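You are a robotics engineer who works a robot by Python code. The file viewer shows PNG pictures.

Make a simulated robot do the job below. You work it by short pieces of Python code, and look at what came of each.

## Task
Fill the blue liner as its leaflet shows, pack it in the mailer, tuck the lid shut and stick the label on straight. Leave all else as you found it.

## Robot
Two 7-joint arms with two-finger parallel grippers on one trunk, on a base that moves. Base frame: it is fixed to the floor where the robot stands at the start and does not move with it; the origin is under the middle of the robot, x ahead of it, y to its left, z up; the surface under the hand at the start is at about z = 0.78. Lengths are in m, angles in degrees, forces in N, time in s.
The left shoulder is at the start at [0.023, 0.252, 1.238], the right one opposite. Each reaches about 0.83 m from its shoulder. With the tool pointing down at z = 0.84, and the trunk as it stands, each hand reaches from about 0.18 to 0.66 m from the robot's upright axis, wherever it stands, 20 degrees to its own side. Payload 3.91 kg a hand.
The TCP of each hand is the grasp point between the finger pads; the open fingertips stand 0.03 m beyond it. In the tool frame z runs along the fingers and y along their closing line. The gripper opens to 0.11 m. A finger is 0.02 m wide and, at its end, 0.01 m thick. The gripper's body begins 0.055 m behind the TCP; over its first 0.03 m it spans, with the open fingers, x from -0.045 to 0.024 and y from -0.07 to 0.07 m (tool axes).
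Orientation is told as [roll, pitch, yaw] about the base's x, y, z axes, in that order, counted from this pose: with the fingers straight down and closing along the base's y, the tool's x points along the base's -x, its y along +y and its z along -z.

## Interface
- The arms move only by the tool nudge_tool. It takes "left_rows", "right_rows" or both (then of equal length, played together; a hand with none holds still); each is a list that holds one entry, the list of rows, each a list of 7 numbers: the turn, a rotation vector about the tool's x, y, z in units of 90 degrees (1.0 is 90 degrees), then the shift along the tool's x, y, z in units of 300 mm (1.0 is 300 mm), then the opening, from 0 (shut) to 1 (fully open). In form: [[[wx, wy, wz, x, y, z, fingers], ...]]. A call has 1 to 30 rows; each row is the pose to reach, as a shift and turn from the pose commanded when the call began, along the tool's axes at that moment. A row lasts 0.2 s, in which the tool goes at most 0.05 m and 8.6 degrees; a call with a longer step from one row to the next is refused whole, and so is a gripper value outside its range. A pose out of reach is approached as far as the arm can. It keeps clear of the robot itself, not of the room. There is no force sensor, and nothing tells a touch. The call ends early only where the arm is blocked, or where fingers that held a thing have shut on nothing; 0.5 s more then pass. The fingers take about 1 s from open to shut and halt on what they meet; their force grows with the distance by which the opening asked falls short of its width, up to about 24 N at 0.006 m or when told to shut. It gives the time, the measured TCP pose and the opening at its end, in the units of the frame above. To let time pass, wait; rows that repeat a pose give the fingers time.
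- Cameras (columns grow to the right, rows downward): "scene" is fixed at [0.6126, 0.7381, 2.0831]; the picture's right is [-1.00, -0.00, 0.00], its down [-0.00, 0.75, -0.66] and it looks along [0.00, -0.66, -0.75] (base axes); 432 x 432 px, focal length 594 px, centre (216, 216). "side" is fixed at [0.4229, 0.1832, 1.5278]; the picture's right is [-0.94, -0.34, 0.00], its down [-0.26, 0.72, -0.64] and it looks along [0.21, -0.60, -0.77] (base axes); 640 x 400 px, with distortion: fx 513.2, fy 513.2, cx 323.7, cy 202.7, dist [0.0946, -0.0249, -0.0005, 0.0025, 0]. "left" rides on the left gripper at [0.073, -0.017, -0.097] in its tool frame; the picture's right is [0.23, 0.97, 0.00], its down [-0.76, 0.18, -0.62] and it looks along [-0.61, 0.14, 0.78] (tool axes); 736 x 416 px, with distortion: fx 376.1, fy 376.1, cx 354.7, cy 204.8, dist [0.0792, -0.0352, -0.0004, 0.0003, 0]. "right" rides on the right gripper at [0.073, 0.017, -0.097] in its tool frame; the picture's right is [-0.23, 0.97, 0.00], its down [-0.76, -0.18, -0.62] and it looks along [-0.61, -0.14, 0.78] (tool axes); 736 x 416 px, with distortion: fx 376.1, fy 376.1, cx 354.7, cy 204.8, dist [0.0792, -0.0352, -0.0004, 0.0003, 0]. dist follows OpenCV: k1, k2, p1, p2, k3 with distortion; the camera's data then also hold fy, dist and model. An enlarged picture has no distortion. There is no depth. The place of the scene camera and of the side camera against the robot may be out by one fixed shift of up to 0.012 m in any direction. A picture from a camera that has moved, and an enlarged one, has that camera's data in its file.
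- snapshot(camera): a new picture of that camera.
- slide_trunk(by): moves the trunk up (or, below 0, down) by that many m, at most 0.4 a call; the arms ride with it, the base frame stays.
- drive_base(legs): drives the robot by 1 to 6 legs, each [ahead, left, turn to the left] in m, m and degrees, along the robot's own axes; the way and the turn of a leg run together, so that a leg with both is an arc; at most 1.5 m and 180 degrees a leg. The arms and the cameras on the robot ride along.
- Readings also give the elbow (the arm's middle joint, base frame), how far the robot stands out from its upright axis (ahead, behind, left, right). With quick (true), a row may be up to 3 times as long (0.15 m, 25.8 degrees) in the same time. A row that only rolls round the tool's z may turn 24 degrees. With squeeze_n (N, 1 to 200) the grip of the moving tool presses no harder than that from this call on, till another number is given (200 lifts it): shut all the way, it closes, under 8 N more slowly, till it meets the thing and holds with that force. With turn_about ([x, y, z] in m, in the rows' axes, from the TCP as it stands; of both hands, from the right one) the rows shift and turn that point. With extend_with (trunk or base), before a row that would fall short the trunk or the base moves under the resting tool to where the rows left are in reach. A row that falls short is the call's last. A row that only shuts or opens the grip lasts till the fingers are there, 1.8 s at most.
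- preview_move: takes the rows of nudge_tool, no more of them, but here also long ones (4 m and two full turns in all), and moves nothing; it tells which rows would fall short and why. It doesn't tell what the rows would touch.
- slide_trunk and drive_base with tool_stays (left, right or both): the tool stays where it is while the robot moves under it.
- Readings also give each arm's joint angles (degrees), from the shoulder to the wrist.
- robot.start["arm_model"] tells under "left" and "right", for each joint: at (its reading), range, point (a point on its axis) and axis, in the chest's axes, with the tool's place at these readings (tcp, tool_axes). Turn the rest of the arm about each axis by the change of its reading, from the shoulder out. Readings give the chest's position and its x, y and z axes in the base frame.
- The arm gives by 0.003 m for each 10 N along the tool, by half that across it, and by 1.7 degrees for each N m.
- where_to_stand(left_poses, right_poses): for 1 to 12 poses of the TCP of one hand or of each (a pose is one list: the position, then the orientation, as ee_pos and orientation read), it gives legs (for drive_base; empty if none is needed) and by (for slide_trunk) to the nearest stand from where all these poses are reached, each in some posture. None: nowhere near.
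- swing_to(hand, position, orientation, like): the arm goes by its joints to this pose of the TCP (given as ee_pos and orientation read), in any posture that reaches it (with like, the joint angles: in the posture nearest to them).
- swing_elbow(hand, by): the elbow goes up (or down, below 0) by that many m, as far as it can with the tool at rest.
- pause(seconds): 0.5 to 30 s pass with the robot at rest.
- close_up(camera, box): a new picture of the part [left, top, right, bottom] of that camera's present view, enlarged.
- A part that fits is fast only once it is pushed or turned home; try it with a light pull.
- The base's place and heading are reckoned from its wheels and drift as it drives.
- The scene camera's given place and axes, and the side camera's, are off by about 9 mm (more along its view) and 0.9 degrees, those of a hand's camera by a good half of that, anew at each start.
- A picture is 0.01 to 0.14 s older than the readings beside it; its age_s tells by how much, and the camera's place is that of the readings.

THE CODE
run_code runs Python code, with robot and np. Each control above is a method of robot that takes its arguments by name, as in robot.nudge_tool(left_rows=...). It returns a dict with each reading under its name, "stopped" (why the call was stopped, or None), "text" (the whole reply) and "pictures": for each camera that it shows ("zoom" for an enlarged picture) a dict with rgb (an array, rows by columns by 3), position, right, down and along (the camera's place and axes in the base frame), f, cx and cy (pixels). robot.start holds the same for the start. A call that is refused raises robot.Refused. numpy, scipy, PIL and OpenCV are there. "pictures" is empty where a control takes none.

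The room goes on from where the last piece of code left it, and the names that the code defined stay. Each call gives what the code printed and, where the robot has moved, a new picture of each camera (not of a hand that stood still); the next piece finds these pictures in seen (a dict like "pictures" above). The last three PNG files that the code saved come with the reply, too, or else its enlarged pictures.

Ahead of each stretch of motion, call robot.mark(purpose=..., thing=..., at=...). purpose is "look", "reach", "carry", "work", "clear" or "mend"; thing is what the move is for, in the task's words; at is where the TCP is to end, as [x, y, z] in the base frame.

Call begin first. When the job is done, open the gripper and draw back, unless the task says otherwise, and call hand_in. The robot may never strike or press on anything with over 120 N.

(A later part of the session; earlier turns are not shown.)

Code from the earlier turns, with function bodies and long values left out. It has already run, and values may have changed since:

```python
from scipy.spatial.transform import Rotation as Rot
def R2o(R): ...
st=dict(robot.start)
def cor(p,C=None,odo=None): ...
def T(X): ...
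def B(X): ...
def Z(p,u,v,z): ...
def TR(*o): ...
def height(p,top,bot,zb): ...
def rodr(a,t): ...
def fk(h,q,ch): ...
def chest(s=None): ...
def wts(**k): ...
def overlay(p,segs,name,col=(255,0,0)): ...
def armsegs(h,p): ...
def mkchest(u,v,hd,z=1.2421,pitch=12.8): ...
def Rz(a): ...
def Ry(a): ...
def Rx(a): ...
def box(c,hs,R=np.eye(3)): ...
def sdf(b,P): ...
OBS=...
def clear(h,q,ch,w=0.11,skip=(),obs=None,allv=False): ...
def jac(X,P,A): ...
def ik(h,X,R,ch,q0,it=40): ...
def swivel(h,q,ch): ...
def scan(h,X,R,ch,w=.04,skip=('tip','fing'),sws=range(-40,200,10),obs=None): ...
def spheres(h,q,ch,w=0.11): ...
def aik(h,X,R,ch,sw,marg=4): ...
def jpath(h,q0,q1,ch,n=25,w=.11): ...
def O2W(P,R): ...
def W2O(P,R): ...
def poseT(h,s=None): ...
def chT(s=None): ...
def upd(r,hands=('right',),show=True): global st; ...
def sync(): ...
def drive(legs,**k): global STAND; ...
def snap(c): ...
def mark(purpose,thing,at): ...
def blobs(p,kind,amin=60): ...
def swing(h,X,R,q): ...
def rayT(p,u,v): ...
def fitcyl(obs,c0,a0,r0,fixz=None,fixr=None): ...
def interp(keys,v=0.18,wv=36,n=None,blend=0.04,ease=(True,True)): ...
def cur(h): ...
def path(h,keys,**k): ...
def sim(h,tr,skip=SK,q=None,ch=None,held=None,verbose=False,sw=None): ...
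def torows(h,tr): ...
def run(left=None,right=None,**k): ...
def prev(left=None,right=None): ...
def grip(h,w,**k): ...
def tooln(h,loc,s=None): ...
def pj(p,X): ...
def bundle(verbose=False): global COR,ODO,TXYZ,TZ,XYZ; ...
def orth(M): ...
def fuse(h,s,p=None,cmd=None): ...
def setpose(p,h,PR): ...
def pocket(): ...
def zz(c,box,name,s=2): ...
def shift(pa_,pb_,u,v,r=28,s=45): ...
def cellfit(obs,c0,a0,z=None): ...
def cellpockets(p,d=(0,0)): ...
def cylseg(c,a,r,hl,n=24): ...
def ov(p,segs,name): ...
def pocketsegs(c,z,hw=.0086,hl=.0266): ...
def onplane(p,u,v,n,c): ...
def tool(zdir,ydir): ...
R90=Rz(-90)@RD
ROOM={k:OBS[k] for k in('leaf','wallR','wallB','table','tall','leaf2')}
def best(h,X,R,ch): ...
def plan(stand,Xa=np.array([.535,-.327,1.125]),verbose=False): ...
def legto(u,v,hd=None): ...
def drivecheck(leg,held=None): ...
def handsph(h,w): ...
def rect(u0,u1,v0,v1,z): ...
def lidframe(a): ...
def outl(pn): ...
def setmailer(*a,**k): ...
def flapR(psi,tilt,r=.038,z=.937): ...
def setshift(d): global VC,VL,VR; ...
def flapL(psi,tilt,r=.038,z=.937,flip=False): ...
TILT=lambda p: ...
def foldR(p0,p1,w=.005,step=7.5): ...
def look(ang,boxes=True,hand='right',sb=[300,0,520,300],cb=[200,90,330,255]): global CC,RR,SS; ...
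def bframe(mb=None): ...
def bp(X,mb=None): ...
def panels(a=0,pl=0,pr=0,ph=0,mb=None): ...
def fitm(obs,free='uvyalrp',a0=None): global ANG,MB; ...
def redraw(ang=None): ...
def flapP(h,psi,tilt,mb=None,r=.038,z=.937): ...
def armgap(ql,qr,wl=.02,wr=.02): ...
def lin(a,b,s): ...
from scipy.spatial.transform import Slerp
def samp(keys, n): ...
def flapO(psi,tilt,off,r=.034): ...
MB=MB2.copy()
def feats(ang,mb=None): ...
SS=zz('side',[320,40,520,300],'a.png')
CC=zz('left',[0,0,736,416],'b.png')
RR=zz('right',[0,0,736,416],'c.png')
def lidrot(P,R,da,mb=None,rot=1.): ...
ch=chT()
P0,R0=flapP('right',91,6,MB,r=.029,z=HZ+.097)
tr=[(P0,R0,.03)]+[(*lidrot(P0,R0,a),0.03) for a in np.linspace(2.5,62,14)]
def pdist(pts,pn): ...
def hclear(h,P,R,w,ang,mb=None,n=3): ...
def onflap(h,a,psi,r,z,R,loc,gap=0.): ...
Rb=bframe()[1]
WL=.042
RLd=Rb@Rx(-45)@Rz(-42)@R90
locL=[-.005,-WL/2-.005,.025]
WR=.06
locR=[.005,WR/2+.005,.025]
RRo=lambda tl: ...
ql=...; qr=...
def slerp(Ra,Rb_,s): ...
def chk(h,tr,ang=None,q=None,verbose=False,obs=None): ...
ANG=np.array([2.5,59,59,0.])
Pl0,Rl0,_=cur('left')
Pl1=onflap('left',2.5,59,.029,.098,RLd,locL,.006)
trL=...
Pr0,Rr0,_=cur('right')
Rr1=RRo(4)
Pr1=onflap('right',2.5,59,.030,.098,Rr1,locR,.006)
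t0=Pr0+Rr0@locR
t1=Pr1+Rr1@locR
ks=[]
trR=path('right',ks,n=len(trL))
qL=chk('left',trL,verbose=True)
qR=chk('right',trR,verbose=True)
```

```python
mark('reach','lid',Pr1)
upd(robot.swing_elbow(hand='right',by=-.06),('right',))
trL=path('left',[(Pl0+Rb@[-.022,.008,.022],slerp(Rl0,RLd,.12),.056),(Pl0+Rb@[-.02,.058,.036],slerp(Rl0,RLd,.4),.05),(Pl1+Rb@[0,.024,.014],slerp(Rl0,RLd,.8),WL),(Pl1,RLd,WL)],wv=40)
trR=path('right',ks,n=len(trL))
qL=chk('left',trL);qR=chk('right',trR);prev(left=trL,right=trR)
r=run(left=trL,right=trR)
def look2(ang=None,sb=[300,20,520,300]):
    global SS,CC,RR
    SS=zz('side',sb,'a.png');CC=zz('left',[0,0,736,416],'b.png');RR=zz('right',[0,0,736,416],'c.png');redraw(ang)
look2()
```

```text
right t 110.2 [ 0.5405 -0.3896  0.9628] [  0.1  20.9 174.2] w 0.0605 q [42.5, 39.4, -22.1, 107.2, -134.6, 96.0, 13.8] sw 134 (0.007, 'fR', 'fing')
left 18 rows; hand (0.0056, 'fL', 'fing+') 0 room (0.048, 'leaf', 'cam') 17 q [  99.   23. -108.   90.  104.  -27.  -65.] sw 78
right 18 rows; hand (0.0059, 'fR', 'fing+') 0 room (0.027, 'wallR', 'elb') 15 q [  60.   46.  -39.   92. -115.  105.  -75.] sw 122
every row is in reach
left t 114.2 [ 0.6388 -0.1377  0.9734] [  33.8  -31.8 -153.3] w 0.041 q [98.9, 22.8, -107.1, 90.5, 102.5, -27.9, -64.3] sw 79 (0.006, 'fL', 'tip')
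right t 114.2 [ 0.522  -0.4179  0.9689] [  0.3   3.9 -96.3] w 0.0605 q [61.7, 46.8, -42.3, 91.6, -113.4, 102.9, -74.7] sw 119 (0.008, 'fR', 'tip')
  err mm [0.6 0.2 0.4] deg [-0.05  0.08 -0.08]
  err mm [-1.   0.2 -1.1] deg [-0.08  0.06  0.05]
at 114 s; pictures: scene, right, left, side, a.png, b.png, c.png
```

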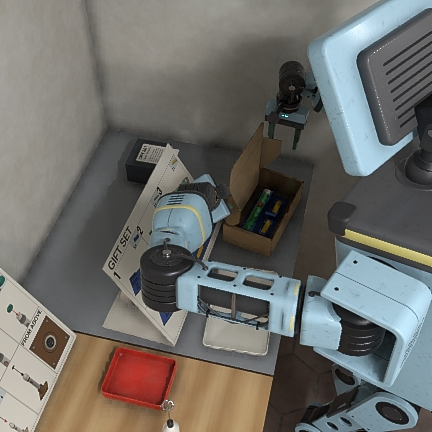

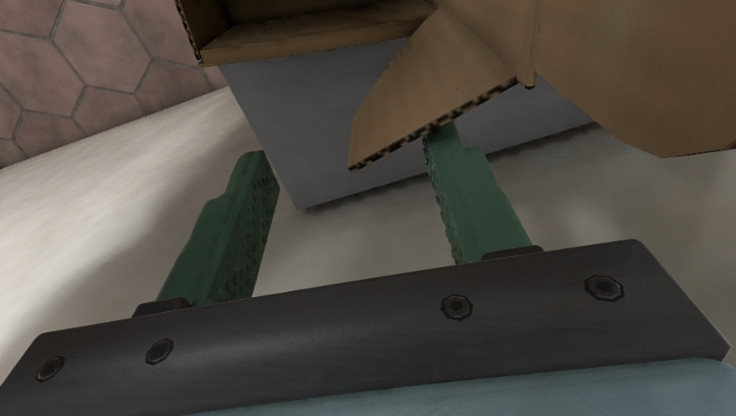

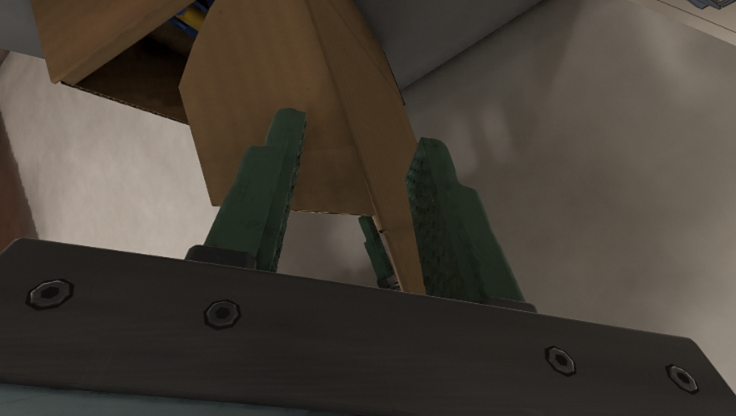

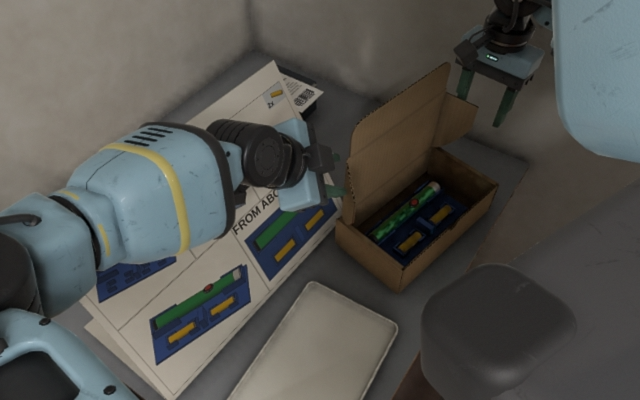

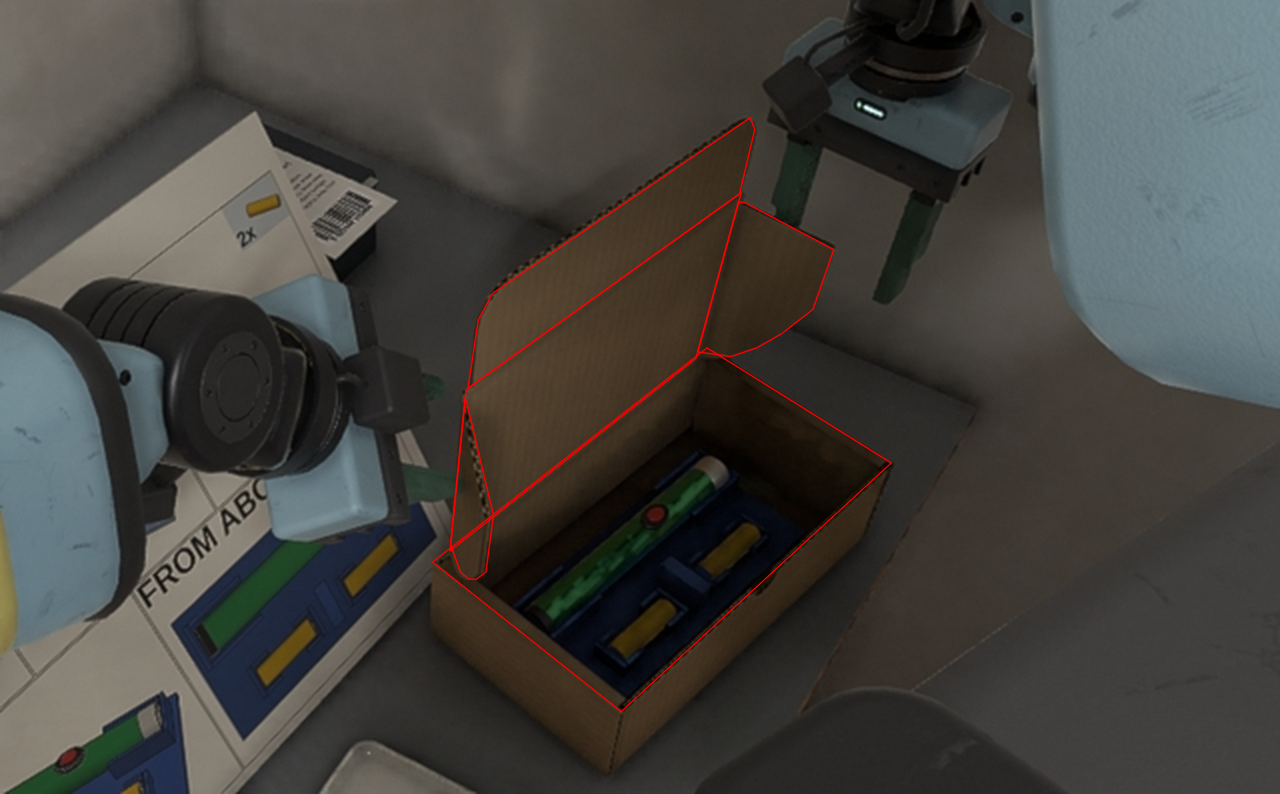

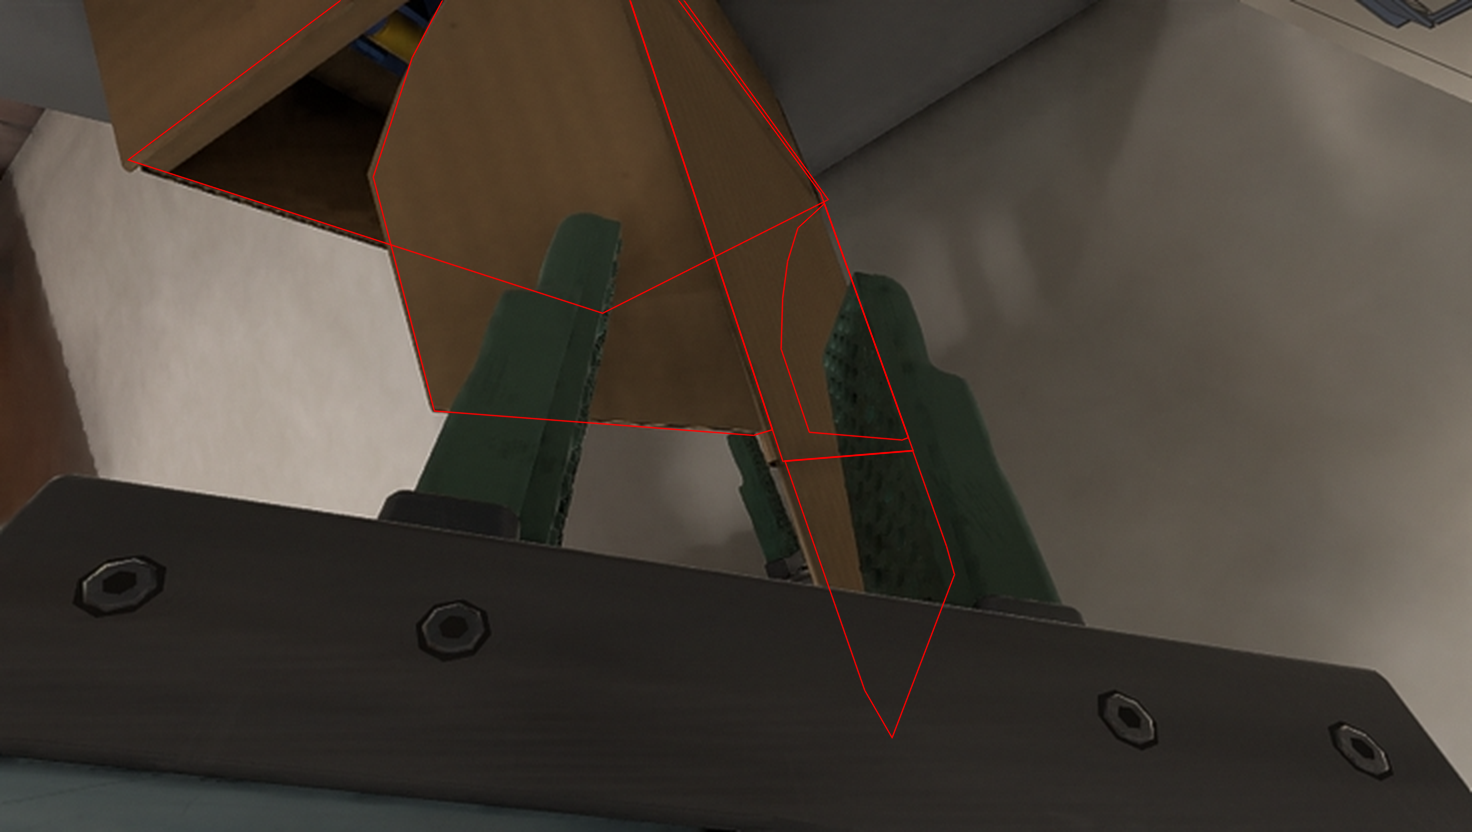

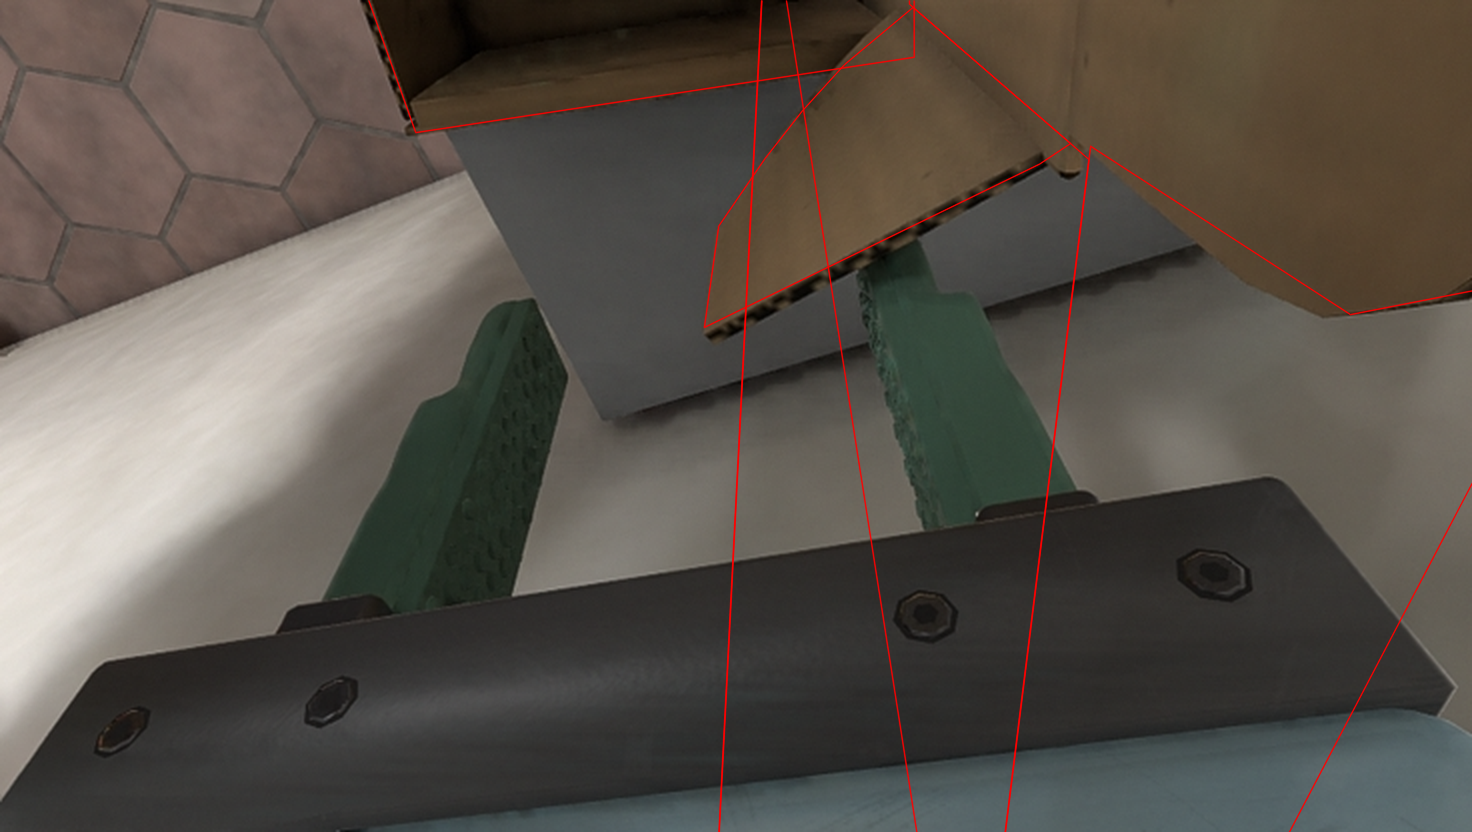

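```python
def both(a,psi,gap=0.):
    w=WL if a<8 else .036
    Rr=RRo(np.interp(psi,[59,94],[4,13]))
    return (onflap('left',a,psi,.029,.098,RLd,[-.005,-w/2-.005,.025],gap),RLd,w),(onflap('right',a,psi,.030,.098,Rr,locR,gap),Rr,WR)
seq=[(2.5,59,.002),(2.5,65,0),(2.5,74,0),(2.5,83,0),(2.5,90,0),(3,94,0),(6,94,0),(11,94,0),(17,94,0),(22,94,0),(25,94,0)]
trL,trR=map(list,zip(*[both(*s) for s in seq]));an=[(a,p,p,0) for a,p,_ in seq]
qL=chk('left',trL,an);qR=chk('right',trR,an)
mark('work','lid',trL[-1][0])
r=run(left=trL,right=trR)
ANG=np.array([25,94,94,0.]);look2()
```

```text
left 11 rows; hand (0.0005, 'fL', 'tip-') 1 room (0.051, 'leaf', 'cam') 0 q [ 102.   19. -115.   96.   87.  -20.  -44.] sw 72
right 11 rows; hand (0.0005, 'fR', 'tip+') 1 room (0.017, 'wallR', 'elb') 9 q [  51.   52.  -37.  100. -105.   97.  -73.] sw 117
left t 117.0 [ 0.5871 -0.1466  0.9504] [  33.7  -31.6 -153.2] w 0.0344 q [101.2, 18.9, -114.6, 96.7, 86.5, -20.4, -43.6] sw 73 (-0.006, 'fL', 'fing')
right t 117.0 [ 0.4818 -0.3924  0.9462] [  1.   13.  -96.4] w 0.0602 q [51.4, 52.6, -37.3, 99.6, -104.9, 96.8, -72.8] sw 116 (0.002, 'fR', 'fing')
  err mm [-0.3  1.1 -0.4] deg [ 0.11 -0.06 -0.03]
  err mm [ 0.1 -1.  -0.8] deg [ 0.07  0.14 -0.14]
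at 117 s; pictures: scene, right, left, side, a.png, b.png, c.png
```

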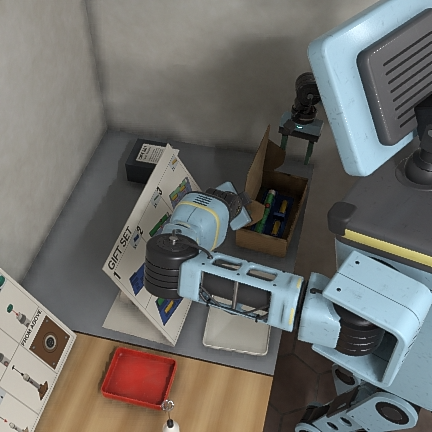

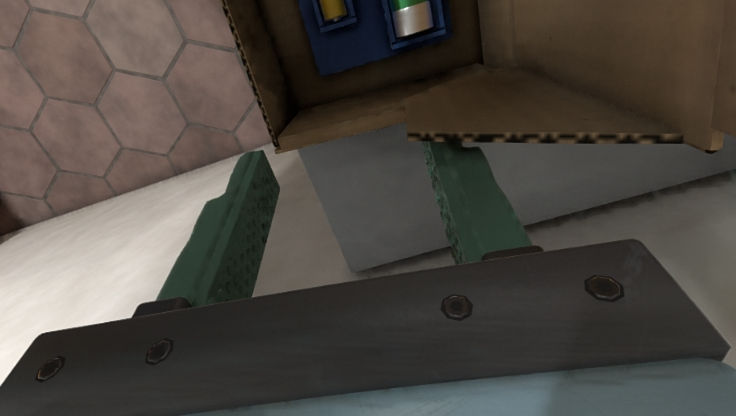

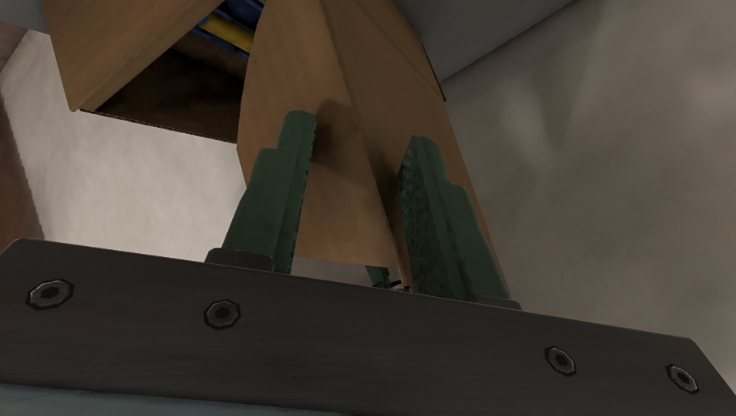

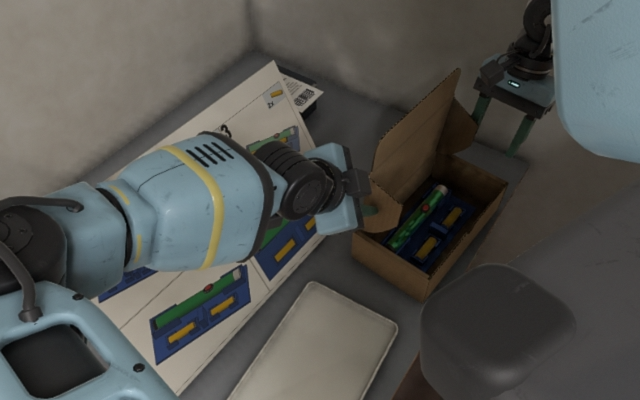

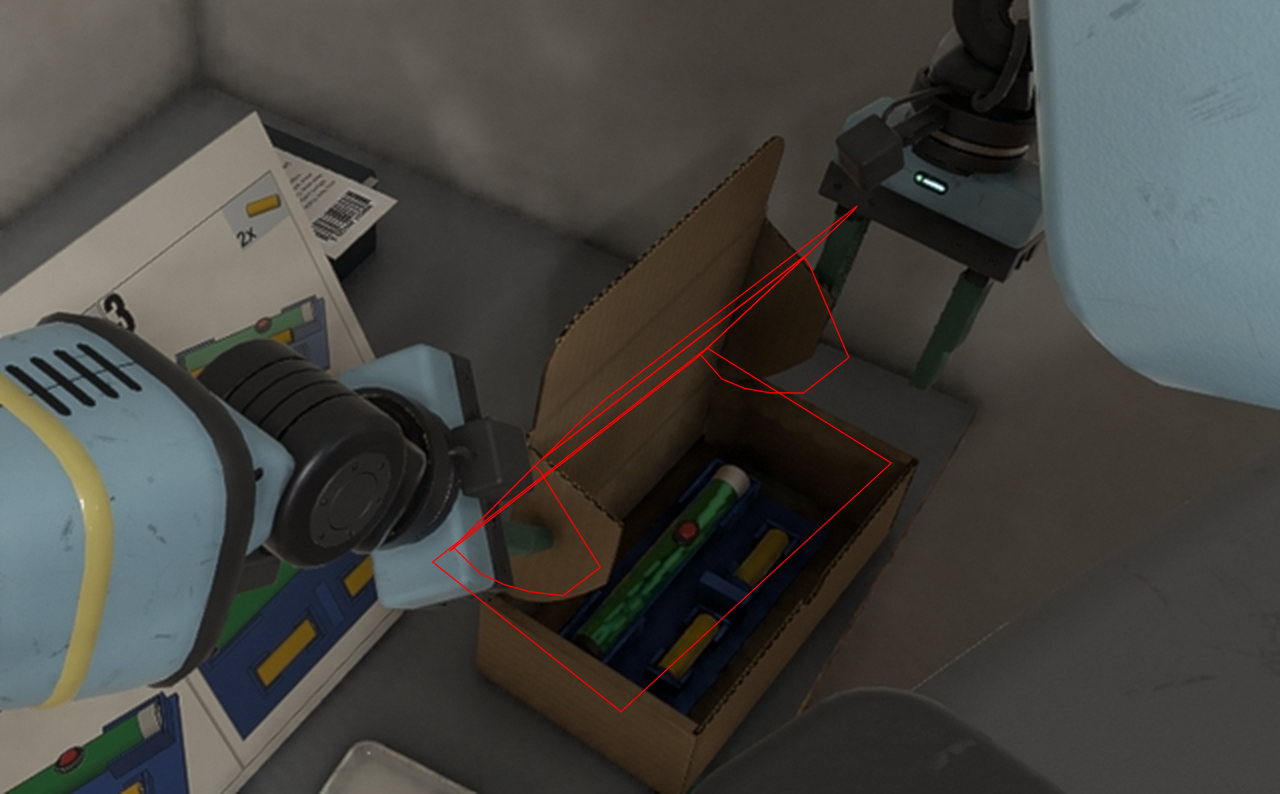

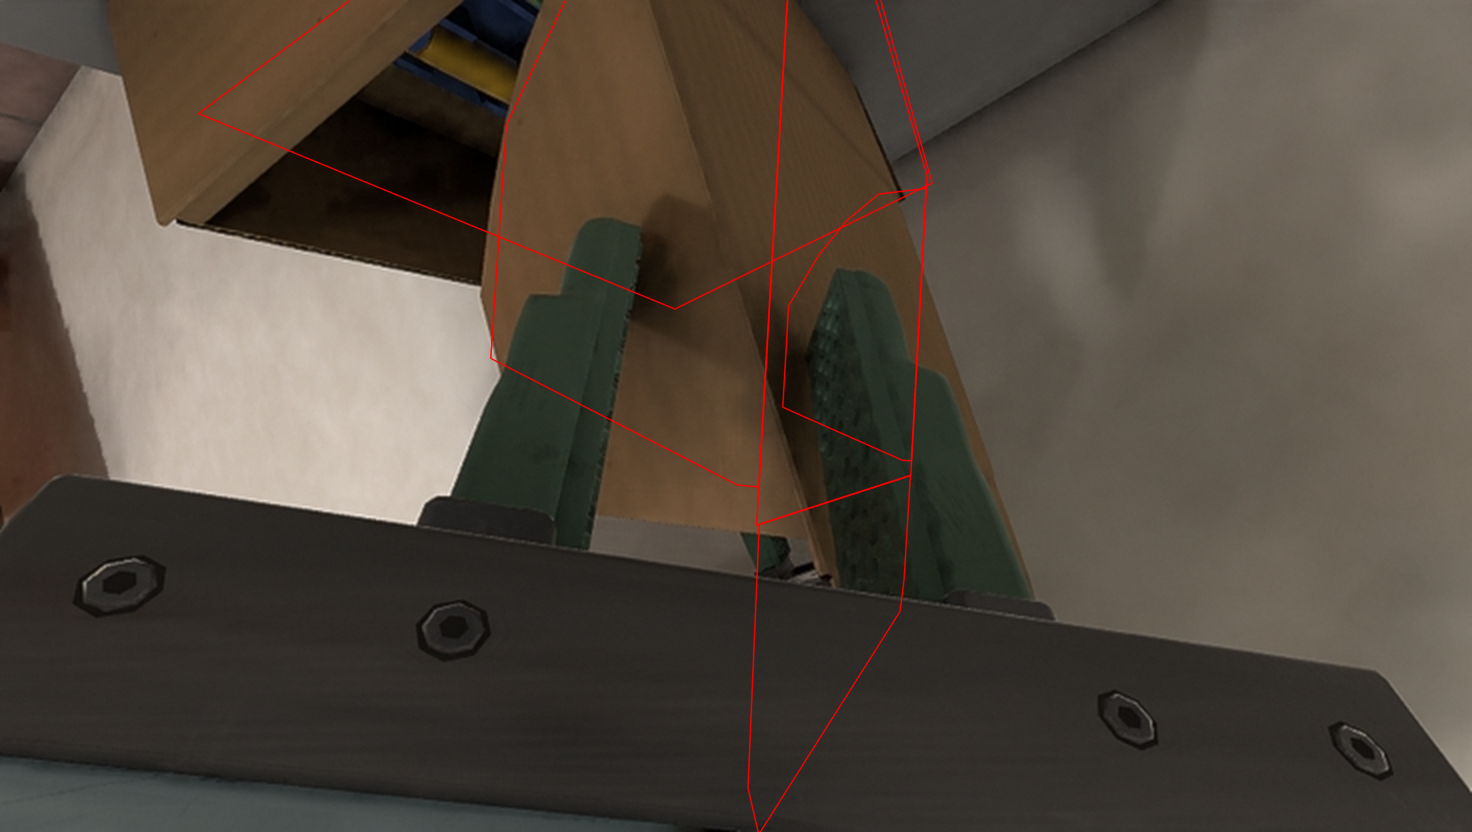

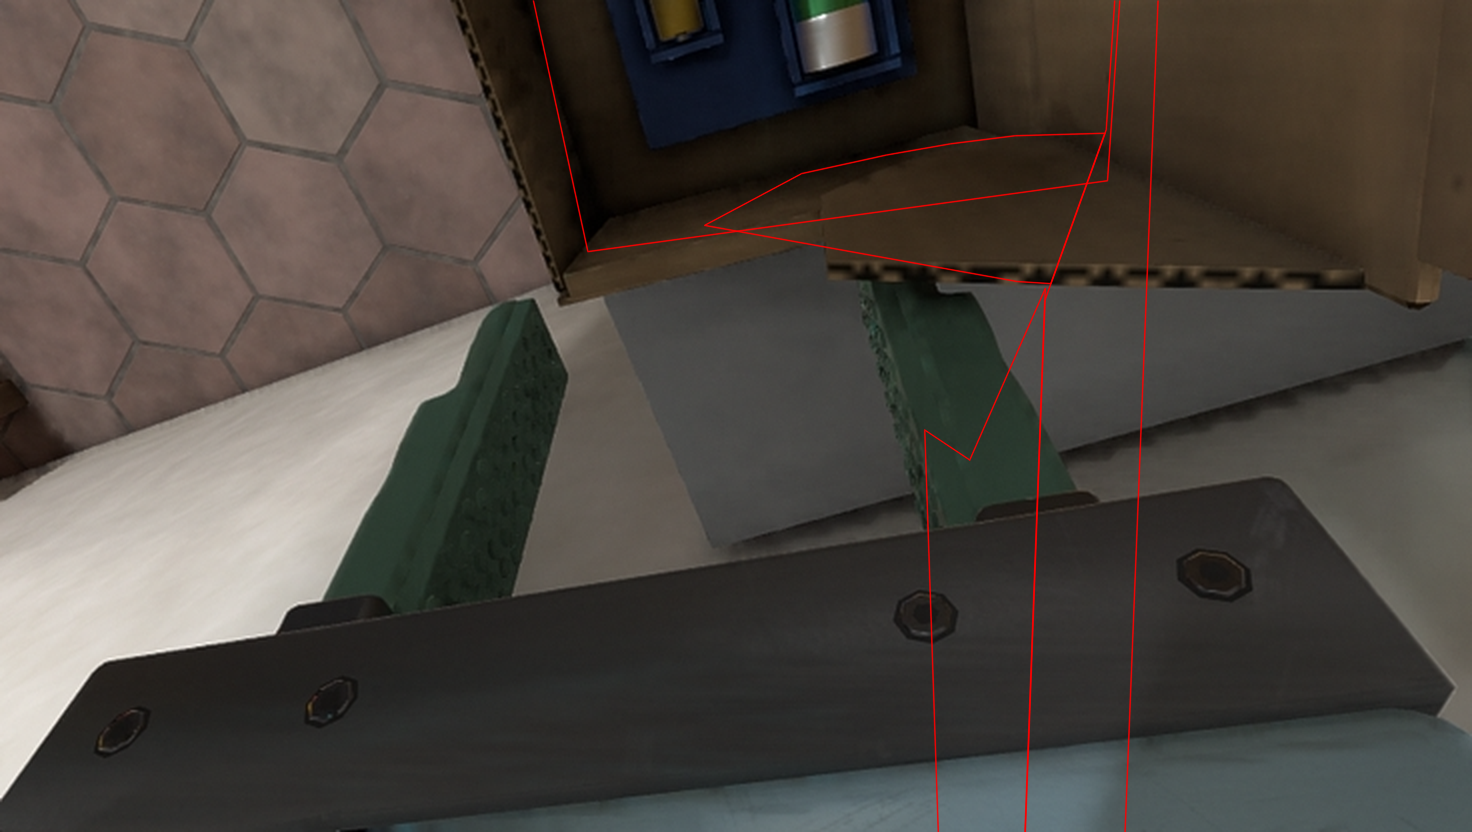

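```python
fitm([('FLt',SS,697,736),('FRt',SS,918,462),('BLb',SS,477,668),('tR',SS,768,139),('tL',SS,572,322),('fLt',SS,623,523),('fLb',SS,613,574),('crL',SS,529,437),
('FLt',CC,160,224),('fLb',CC,483,293),('FRt',RR,561,303),('fRt',RR,828,272),('fRb',RR,821,196),('fRc',RR,1365,279),('crR',RR,1425,296)],free='uvyalr',a0=[8,94,94,0])
redraw()
for h,loc in(('left',[-.005,-.023,.025]),('right',locR)):
    P,R,w=cur(h);O,Rf,_=panels(*ANG)['fL' if h=='left' else 'fR'];print(h,np.round(Rf.T@(P+R@loc-O),4),hclear(h,P,R,w,ANG))
F=feats(ANG);print({k:np.round(F[k],3) for k in('FLb','FRb','BLb','BRb')})
```

```text
MB [ 0.5152 -0.271  -5.0183] a,pl,pr,ph [ 4.2 95.3 98.1  0. ] [1.3 1.5 0.8 7.  7.9 1.4 3.4 2.5 2.  1.1 0.5 0.8 0.8 0.3 1.2]
left [0.0107 0.0226 0.0783] [(0.0031, 'lid', 'tip+'), (0.0042, 'fL', 'tip-'), (0.0141, 'tuck', 'fing+')]
right [ 0.0069 -0.05    0.0799] [(0.0004, 'fR', 'tip+'), (0.0242, 'tuck', 'body+'), (0.0357, 'lid', 'body+')]
{'FLb': array([ 0.456, -0.139,  0.78 ]), 'FRb': array([ 0.434, -0.391,  0.78 ]), 'BLb': array([ 0.596, -0.151,  0.78 ]), 'BRb': array([ 0.574, -0.403,  0.78 ])}
at 117 s; pictures: a.png, b.png, c.png
```

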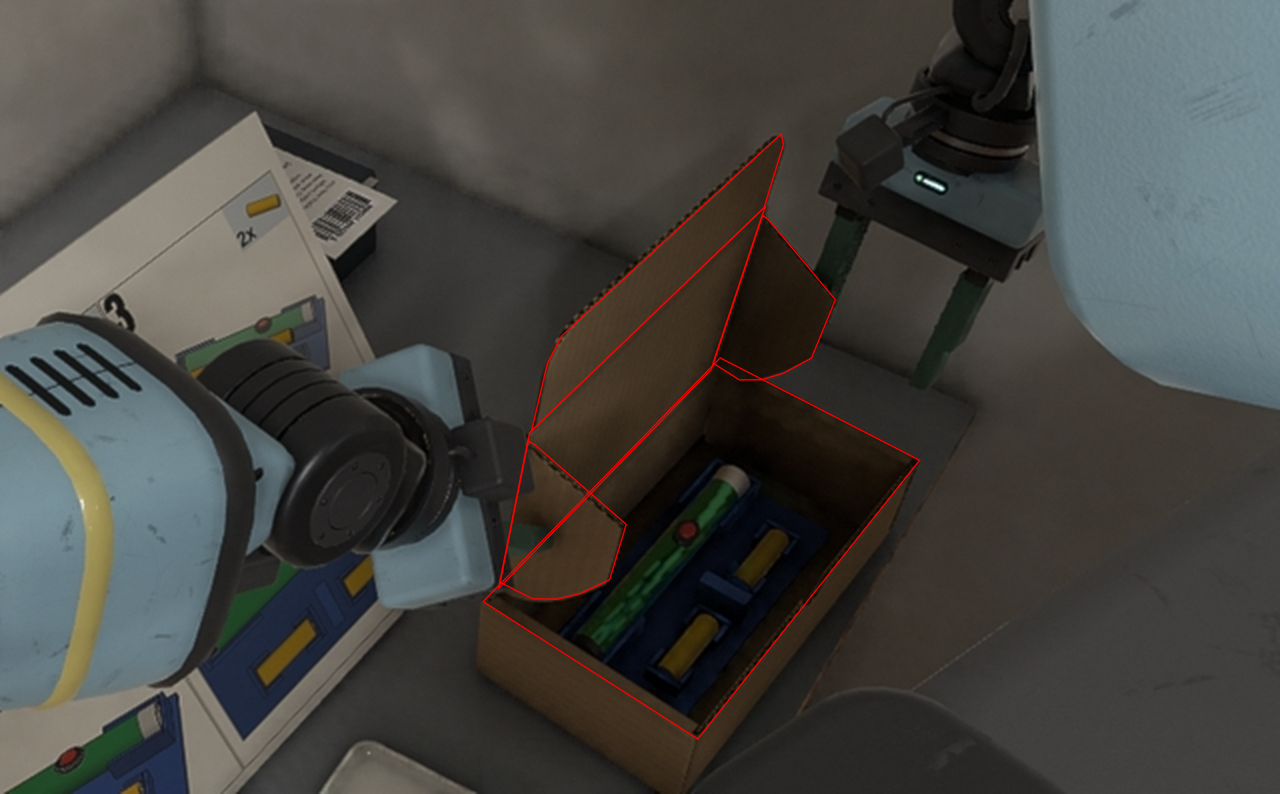

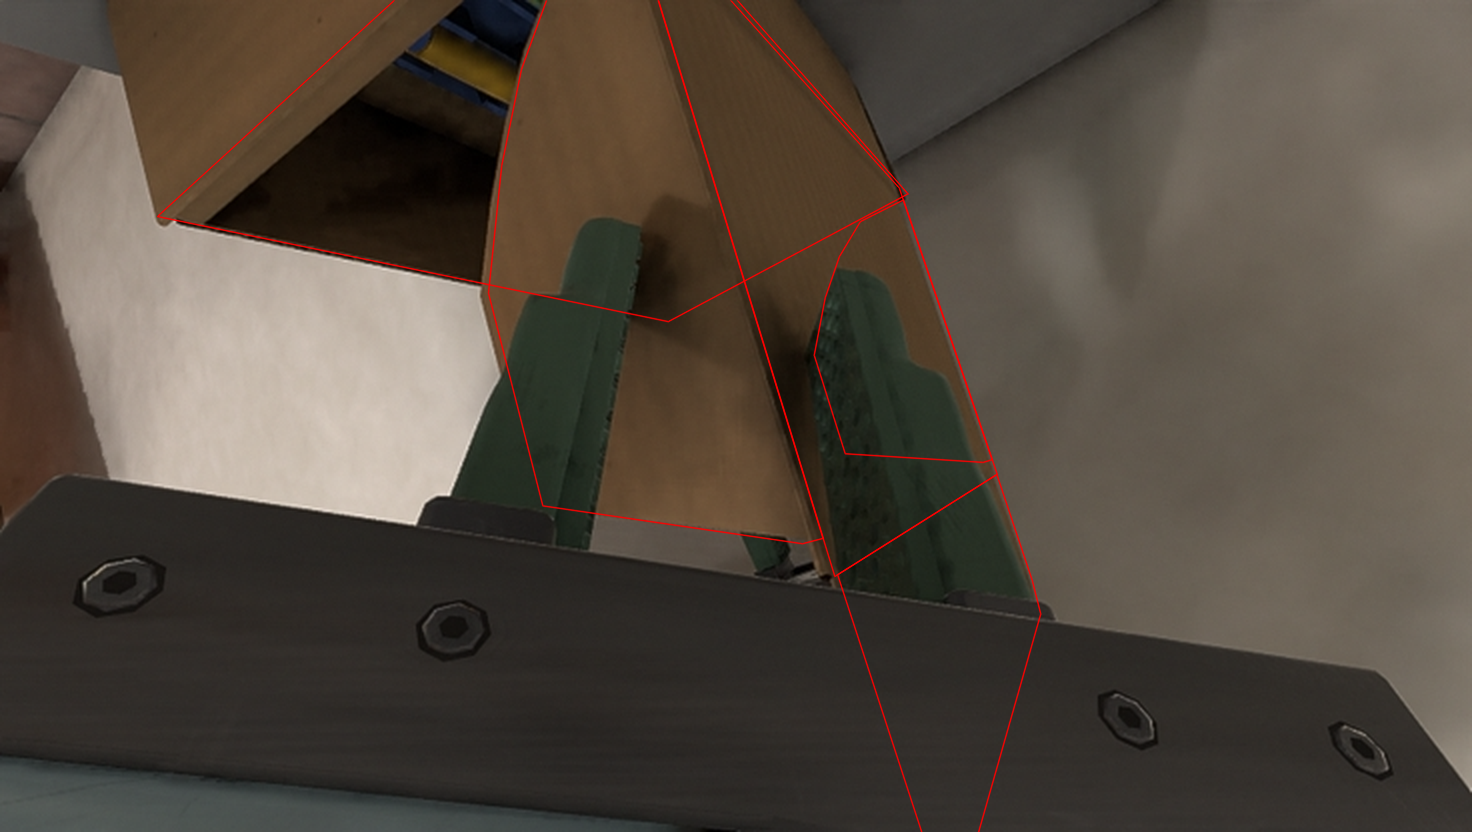

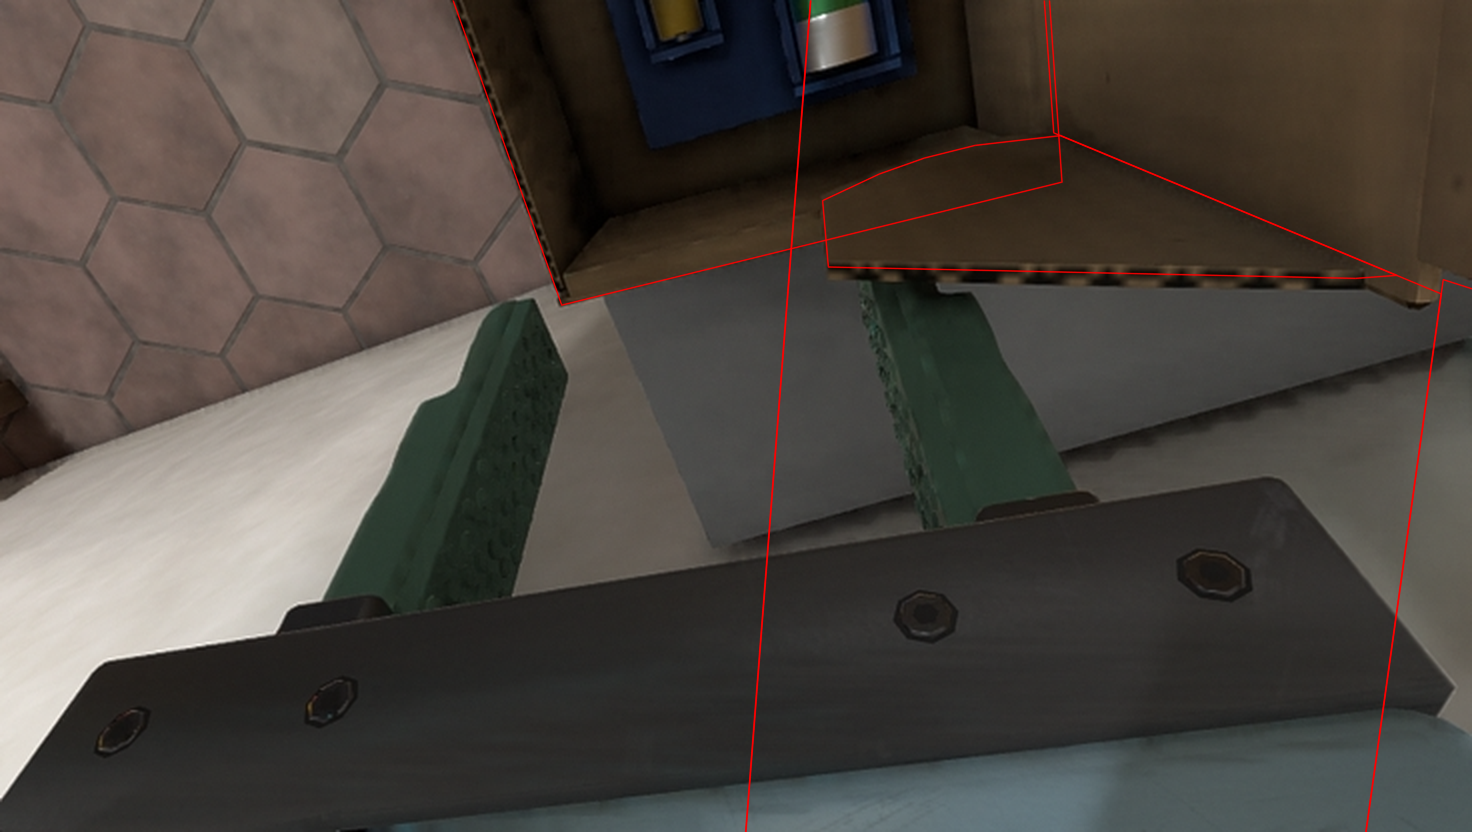

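```python
def fcorn(w,s): return np.array([[x,s*(w/2+y),z] for x,y,z in[(a*.0098,0,.030) for a in(-1,1)]+[(a*.0085,.009,.029) for a in(-1,1)]+[(a*.0098,0,z) for a in(-1,1) for z in(.02,.01,0,-.01,-.02)]])
def fgap(P,R,w,s,pn): return pdist(fcorn(w,s)@R.T+P,pn).min()
pn=panels(*ANG);P,R,w=cur('left');print(fgap(P,R,.0344,-1,pn['fL']),fgap(P,R,.0344,1,pn['lid']));P,R,w=cur('right');print(fgap(P,R,w,1,pn['fR']))
def LR(a,th,rho,mb=None): return bframe(mb)[1]@Ry(-a)@Rx(-th)@Rz(-rho)@R90
def pinchP(psi,r,z,R,a,mb=None):
    pn=panels(a,psi,98,0,mb=mb);O,Rf,_=pn['fL'];Ol,Rl,_=pn['lid'];w=.03
    for _ in range(20):
        c=fcorn(w,-1)[:4]@R.T;d=c@Rf[:,0];wt=np.exp(-(d-d.min())/.002);cm=(c*wt[:,None]).sum(0)/wt.sum()
        P=O+Rf@[0,r,z]-cm;P+=Rf[:,0]*(.002-((c+P-O)@Rf[:,0]).min())
        g=((fcorn(w,1)[:8]@R.T+P-Ol)@Rl[:,0]).min()-.002
        w=max(w-g/max(R[:,1]@Rl[:,0],.5),.004)
    return P,R,w
a=4.0;keys=[cur('left')];ans=[ANG]
for s in np.linspace(0,1,12)[1:]:
    psi=95.3+(176-95.3)*s**1.15
    R=slerp(cur('left')[1],LR(a,62,0),min(1,s/.72))
    keys.append(pinchP(psi,.022+.014*min(1,s*2),.078+.004*s,R,a));ans.append((a,psi,98,0))
    print(round(psi),np.round(keys[-1][0],4),round(keys[-1][2],4))
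qL=chk('left',keys,ans,verbose=True)
MB3=np.array([.531,-.271,-4.])
def tuckP(a,ph,th=90,s=.040,dep=.030,mb=None):
    O,Rt,_=panels(a,90,90,ph,mb=mb)['tuck'];R=Rt@Rx(-th)@R90
    return O+Rt@[0,.109-dep,s]-.03*R[:,2],R
for th in(90,75):
  for a,ph in((4,0),(8,50),(12,97),(35,80),(60,60)):
    P,R=tuckP(a,ph,th,mb=MB3);print(th,a,ph,np.round(P,3),[(sw,c[:2],[q[3:] for q in qs if q[5]<0]) for sw,c,qs in scan('left',P,R,chT(),.003,sws=(60,75,90,110),obs={k:OBS[k] for k in('leaf','tall','table')})])
```

```text
0.00032742329449811933 0.0
0.00023224765643057818
100 [ 0.5867 -0.1476  0.9475] 0.0342
107 [ 0.5846 -0.1487  0.9458] 0.0344
113 [ 0.5826 -0.1506  0.9441] 0.0343
121 [ 0.5808 -0.1532  0.9423] 0.0338
128 [ 0.5792 -0.1564  0.9405] 0.0326
135 [ 0.5785 -0.1591  0.9387] 0.0298
143 [ 0.5787 -0.1609  0.937 ] 0.0257
151 [ 0.5791 -0.1629  0.9357] 0.0214
159 [ 0.5809 -0.1661  0.9374] 0.017
168 [ 0.5829 -0.1691  0.9398] 0.0122
176 [ 0.5851 -0.1718  0.9429] 0.0068
0 [ 0.587 -0.148  0.951] [ 101.   19. -115.   96.   87.  -20.  -44.] 73 (0.0031, 'lid', 'tip+') (0.08, 'leaf', 'cam') 0
1 [ 0.587 -0.148  0.948] [ 100.   20. -114.   97.   84.  -18.  -38.] 74 (0.003, 'lid', 'tip+') (0.082, 'leaf', 'cam') 0
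2 [ 0.585 -0.149  0.946] [  98.   20. -114.   97.   80.  -16.  -30.] 75 (0.0028, 'lid', 'tip+') (0.085, 'leaf', 'cam') 0
3 [ 0.583 -0.151  0.944] [  95.   21. -111.   98.   74.  -15.  -21.] 78 (0.0026, 'lid', 'tip+') (0.09, 'leaf', 'cam') 0
4 [ 0.581 -0.153  0.942] [  91.   22. -108.   98.   68.  -16.  -14.] 82 (0.0023, 'lid', 'tip+') (0.081, 'tall', 'elb') 0
5 [ 0.579 -0.156  0.941] [  87.   23. -103.   98.   63.  -17.   -7.] 88 (0.002, 'lid', 'tip+') (0.065, 'tall', 'elb') 0
6 [ 0.579 -0.159  0.939] [ 82.  24. -99.  98.  58. -18.  -2.] 93 (0.0015, 'lid', 'tip+') (0.051, 'tall', 'elb') 0
7 [ 0.579 -0.161  0.937] [ 77.  24. -94.  98.  54. -20.   3.] 98 (0.0008, 'lid', 'fing+') (0.042, 'tall', 'elb') 0
8 [ 0.579 -0.163  0.936] [ 73.  24. -90.  98.  50. -21.   8.] 103 (0.0, 'lid', 'fing+') (0.035, 'tall', 'up') 0
9 [ 0.581 -0.166  0.937] [ 73.  24. -90.  98.  51. -20.   8.] 102 (0.0, 'lid', 'fing+') (0.038, 'tall', 'up') 0
10 [ 0.583 -0.169  0.94 ] [ 74.  24. -90.  97.  52. -20.   7.] 102 (0.0, 'lid', 'fing+') (0.04, 'tall', 'up') 0
11 [ 0.585 -0.172  0.943] [ 75.  23. -90.  97.  52. -20.   7.] 101 (0.0, 'lid', 'fing+') (0.043, 'tall', 'up') 0
left 12 rows; hand (0.0, 'lid', 'fing+') 8 room (0.035, 'tall', 'up') 8 q [ 75.  23. -90.  97.  52. -20.   7.] sw 101
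90 4 0 [ 0.595 -0.166  1.024] [(60, (0.107, 'leaf'), [[98, -81, -40, 164]]), (75, (0.079, 'tall'), [[98, -89, -29, 162]]), (90, (0.035, 'tall'), [[98, -100, -17, 165]]), (110, (0.015, 'tall'), [])]
90 8 50 [ 0.555 -0.163  1.004] [(60, (0.089, 'leaf'), [[102, -74, -44, 101]]), (75, (0.079, 'tall'), [[102, -79, -33, 96]]), (90, (0.034, 'tall'), [[102, -85, -21, 93]]), (110, (0.013, 'tall'), [[102, -101, -5, 97]])]
90 12 97 [ 0.542 -0.162  0.968] [(60, (0.096, 'leaf'), [[99, -75, -47, 49]]), (75, (0.075, 'tall'), [[99, -82, -36, 45]]), (90, (0.037, 'tall'), [[99, -90, -24, 43]]), (110, (0.017, 'tall'), [[99, -113, -9, 54]])]
90 35 80 [ 0.494 -0.159  0.943] [(60, (0.101, 'table'), [[102, -70, -54, 35]]), (75, (0.086, 'tall'), [[102, -76, -42, 30]]), (90, (0.047, 'tall'), [[102, -81, -30, 26]]), (110, (0.019, 'tall'), [[102, -91, -14, 23]])]
90 60 60 [ 0.456 -0.156  0.896] [(60, (0.056, 'table'), [[98, -69, -60, 27]]), (75, (0.056, 'table'), [[98, -76, -49, 23]]), (90, (0.056, 'table'), [[98, -83, -37, 19]]), (110, (0.03, 'tall'), [[98, -95, -22, 19]])]
75 4 0 [ 0.595 -0.167  1.031] [(60, (0.127, 'leaf'), [[103, -62, -23, 152]]), (75, (0.102, 'tall'), [[103, -51, -13, 131]]), (90, (0.051, 'tall'), [[103, 7, -8, 63]]), (110, (0.022, 'tall'), [[103, 59, -18, -1]])]
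75 8 50 [ 0.548 -0.164  1.008] [(60, (0.128, 'leaf'), [[112, -41, -50, 76]]), (75, (0.102, 'tall'), [[112, -40, -42, 63]]), (90, (0.05, 'tall'), [[112, -34, -34, 46]]), (110, (0.019, 'tall'), [[112, -18, -26, 15]])]
75 12 97 [ 0.534 -0.163  0.965] [(60, (0.111, 'table'), [[102, -57, -66, 34]]), (75, (0.095, 'tall'), [[102, -63, -56, 27]]), (90, (0.055, 'tall'), [[102, -67, -45, 21]]), (110, (0.025, 'tall'), [[102, -72, -29, 11]])]
75 35 80 [ 0.487 -0.16   0.939] [(60, (0.08, 'table'), [[102, -57, -74, 26]]), (75, (0.078, 'table'), [[102, -63, -64, 19]]), (90, (0.069, 'tall'), [[102, -69, -53, 14]]), (110, (0.036, 'tall'), [[102, -77, -38, 7]])]
75 60 60 [ 0.449 -0.157  0.892] [(75, (0.028, 'table'), [[95, -66, -71, 16]]), (90, (0.027, 'table'), [[95, -74, -60, 12]]), (110, (0.026, 'table'), [[95, -85, -45, 9]])]
at 117 s; pictures: none, as the robot has not moved
```

```python
Rb=bframe()[1];a=3.5
def onfl(h,a,psi,r,z,R,w,s,gap=0.,mb=None):
    sg=1 if h=='left' else -1;O,Rf,_=panels(a,psi,psi,0,mb=mb)['fL' if h=='left' else 'fR']
    c=fcorn(w,s)[:4]@R.T;d=c@Rf[:,0];wt=np.exp(-(d-d.min())/.002);cm=(c*wt[:,None]).sum(0)/wt.sum()
    P=O+Rf@[0,sg*r,z]-cm;P+=Rf[:,0]*(.0018+gap-((c+P-O)@Rf[:,0]).min());return P,R,w
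Rl=LR(a,47,30);Rr=Rb@Rx(10)@Rz(3)@R90
KL=onfl('left',a,59,.042,.082,Rl,.05,-1,.002);KR=onfl('right',a,59,.024,.088,Rr,WR,1,.002)
mL=onfl('left',a,62,.026,.080,slerp(cur('left')[1],Rl,.5),.04,-1,.002);mR=onfl('right',a,62,.046,.082,slerp(cur('right')[1],Rr,.6),WR,1,.002)
def cat(h,ks,ns):
    ks=[cur(h)]+ks;o=[]
    for A,B_,n in zip(ks[:-1],ks[1:],ns):
        for s in np.linspace(0,1,n+1)[1:]: o.append((lin(A[0],B_[0],s),slerp(A[1],B_[1],s),float(lin(A[2],B_[2],s))))
    return o
trL=cat('left',[mL,KL],[3,3]);trR=cat('right',[mR,KR],[3,3])
an=[(a,p,p,0) for p in(84,73,62,59,59,59)]
qL=chk('left',trL,an,verbose=True);qR=chk('right',trR,an,verbose=True)
```

```text
0 [ 0.59  -0.142  0.951] [ 101.   20. -115.   98.   82.  -19.  -37.] 73 (0.0044, 'fL', 'tip-') (0.082, 'leaf', 'cam') 0
1 [ 0.592 -0.137  0.952] [ 101.   21. -115.   99.   77.  -19.  -31.] 73 (0.0046, 'fL', 'tip-') (0.084, 'leaf', 'cam') 0
2 [ 0.595 -0.132  0.952] [ 100.   22. -114.  100.   72.  -20.  -25.] 74 (0.0043, 'fL', 'tip-') (0.087, 'leaf', 'cam') 0
3 [ 0.592 -0.128  0.953] [  99.   24. -112.  102.   66.  -22.  -18.] 77 (0.0031, 'fL', 'tip-') (0.093, 'leaf', 'cam') 0
4 [ 0.59  -0.125  0.954] [  97.   25. -110.  104.   61.  -25.  -12.] 79 (0.0033, 'fL', 'tip-') (0.09, 'tall', 'elb') 0
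5 [ 0.587 -0.121  0.955] [  95.   26. -108.  106.   56.  -27.   -8.] 82 (0.0033, 'fL', 'tip-') (0.078, 'tall', 'elb') 0
left 6 rows; hand (0.0031, 'fL', 'tip-') 3 room (0.078, 'tall', 'elb') 5 q [  95.   26. -108.  106.   56.  -27.   -8.] sw 82
0 [ 0.487 -0.403  0.95 ] [  53.   52.  -38.   98. -105.   98.  -75.] 117 (-0.0012, 'fR', 'tip+') (0.016, 'wallR', 'elb') 0
1 [ 0.492 -0.414  0.952] [  55.   52.  -38.   95. -106.   99.  -78.] 117 (0.0014, 'fR', 'tip+') (0.015, 'wallR', 'fore') 0
2 [ 0.496 -0.425  0.955] [  56.   51.  -39.   92. -106.   99.  -80.] 117 (0.0047, 'fR', 'tip+') (0.008, 'wallR', 'fore') 0
3 [ 0.504 -0.422  0.958] [  57.   50.  -39.   92. -107.  100.  -80.] 118 (0.0031, 'fR', 'tip+') (0.011, 'wallR', 'fore') 0
4 [ 0.511 -0.42   0.96 ] [  59.   49.  -40.   91. -107.  101.  -81.] 119 (0.0039, 'fR', 'tip+') (0.014, 'wallR', 'fore') 0
5 [ 0.518 -0.418  0.963] [  60.   48.  -40.   90. -108.  101.  -81.] 119 (0.0047, 'fR', 'tip+') (0.018, 'wallR', 'fore') 0
right 6 rows; hand (-0.0012, 'fR', 'tip+') 0 room (0.008, 'wallR', 'fore') 2 q [  60.   48.  -40.   90. -108.  101.  -81.] sw 119
at 117 s; pictures: none, as the robot has not moved
```

```python
Rr=Rb@Rx(6)@Rz(3)@R90
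KR=onfl('right',a,59,.024,.088,Rr,WR,1,.002);mR=onfl('right',a,62,.046,.082,Rb@Rx(5)@Rz(1)@R90,WR,1,.002)
trR=cat('right',[mR,KR],[3,3]);qR=chk('right',trR,an)
mark('mend','lid',KL[0])
r=run(left=trL,right=trR)
ANG=np.array([a,59,59,0.]);look2()
```

```text
right 6 rows; hand (-0.0014, 'fR', 'tip+') 0 room (0.016, 'wallR', 'elb') 0 q [  61.   47.  -42.   92. -111.  102.  -79.] sw 119
left t 118.8 [ 0.5847 -0.1209  0.9553] [  31.5  -37.  -137.5] w 0.0499 q [95.0, 26.4, -107.4, 106.1, 56.5, -27.3, -7.9] sw 82 (0.017, 'lid', 'tip')
right t 118.8 [ 0.518  -0.4162  0.9632] [  0.2   6.  -92. ] w 0.0605 q [61.0, 47.6, -42.1, 91.5, -111.2, 102.0, -79.3] sw 119 (0.013, 'tuck', 'body')
  err mm [-2.3  0.3  0.2] deg [ 0.02  0.03 -0.18]
  err mm [ 0.2 -0.6 -0.6] deg [0.01 0.11 0.03]
at 119 s; pictures: scene, right, left, side, a.png, b.png, c.png
```

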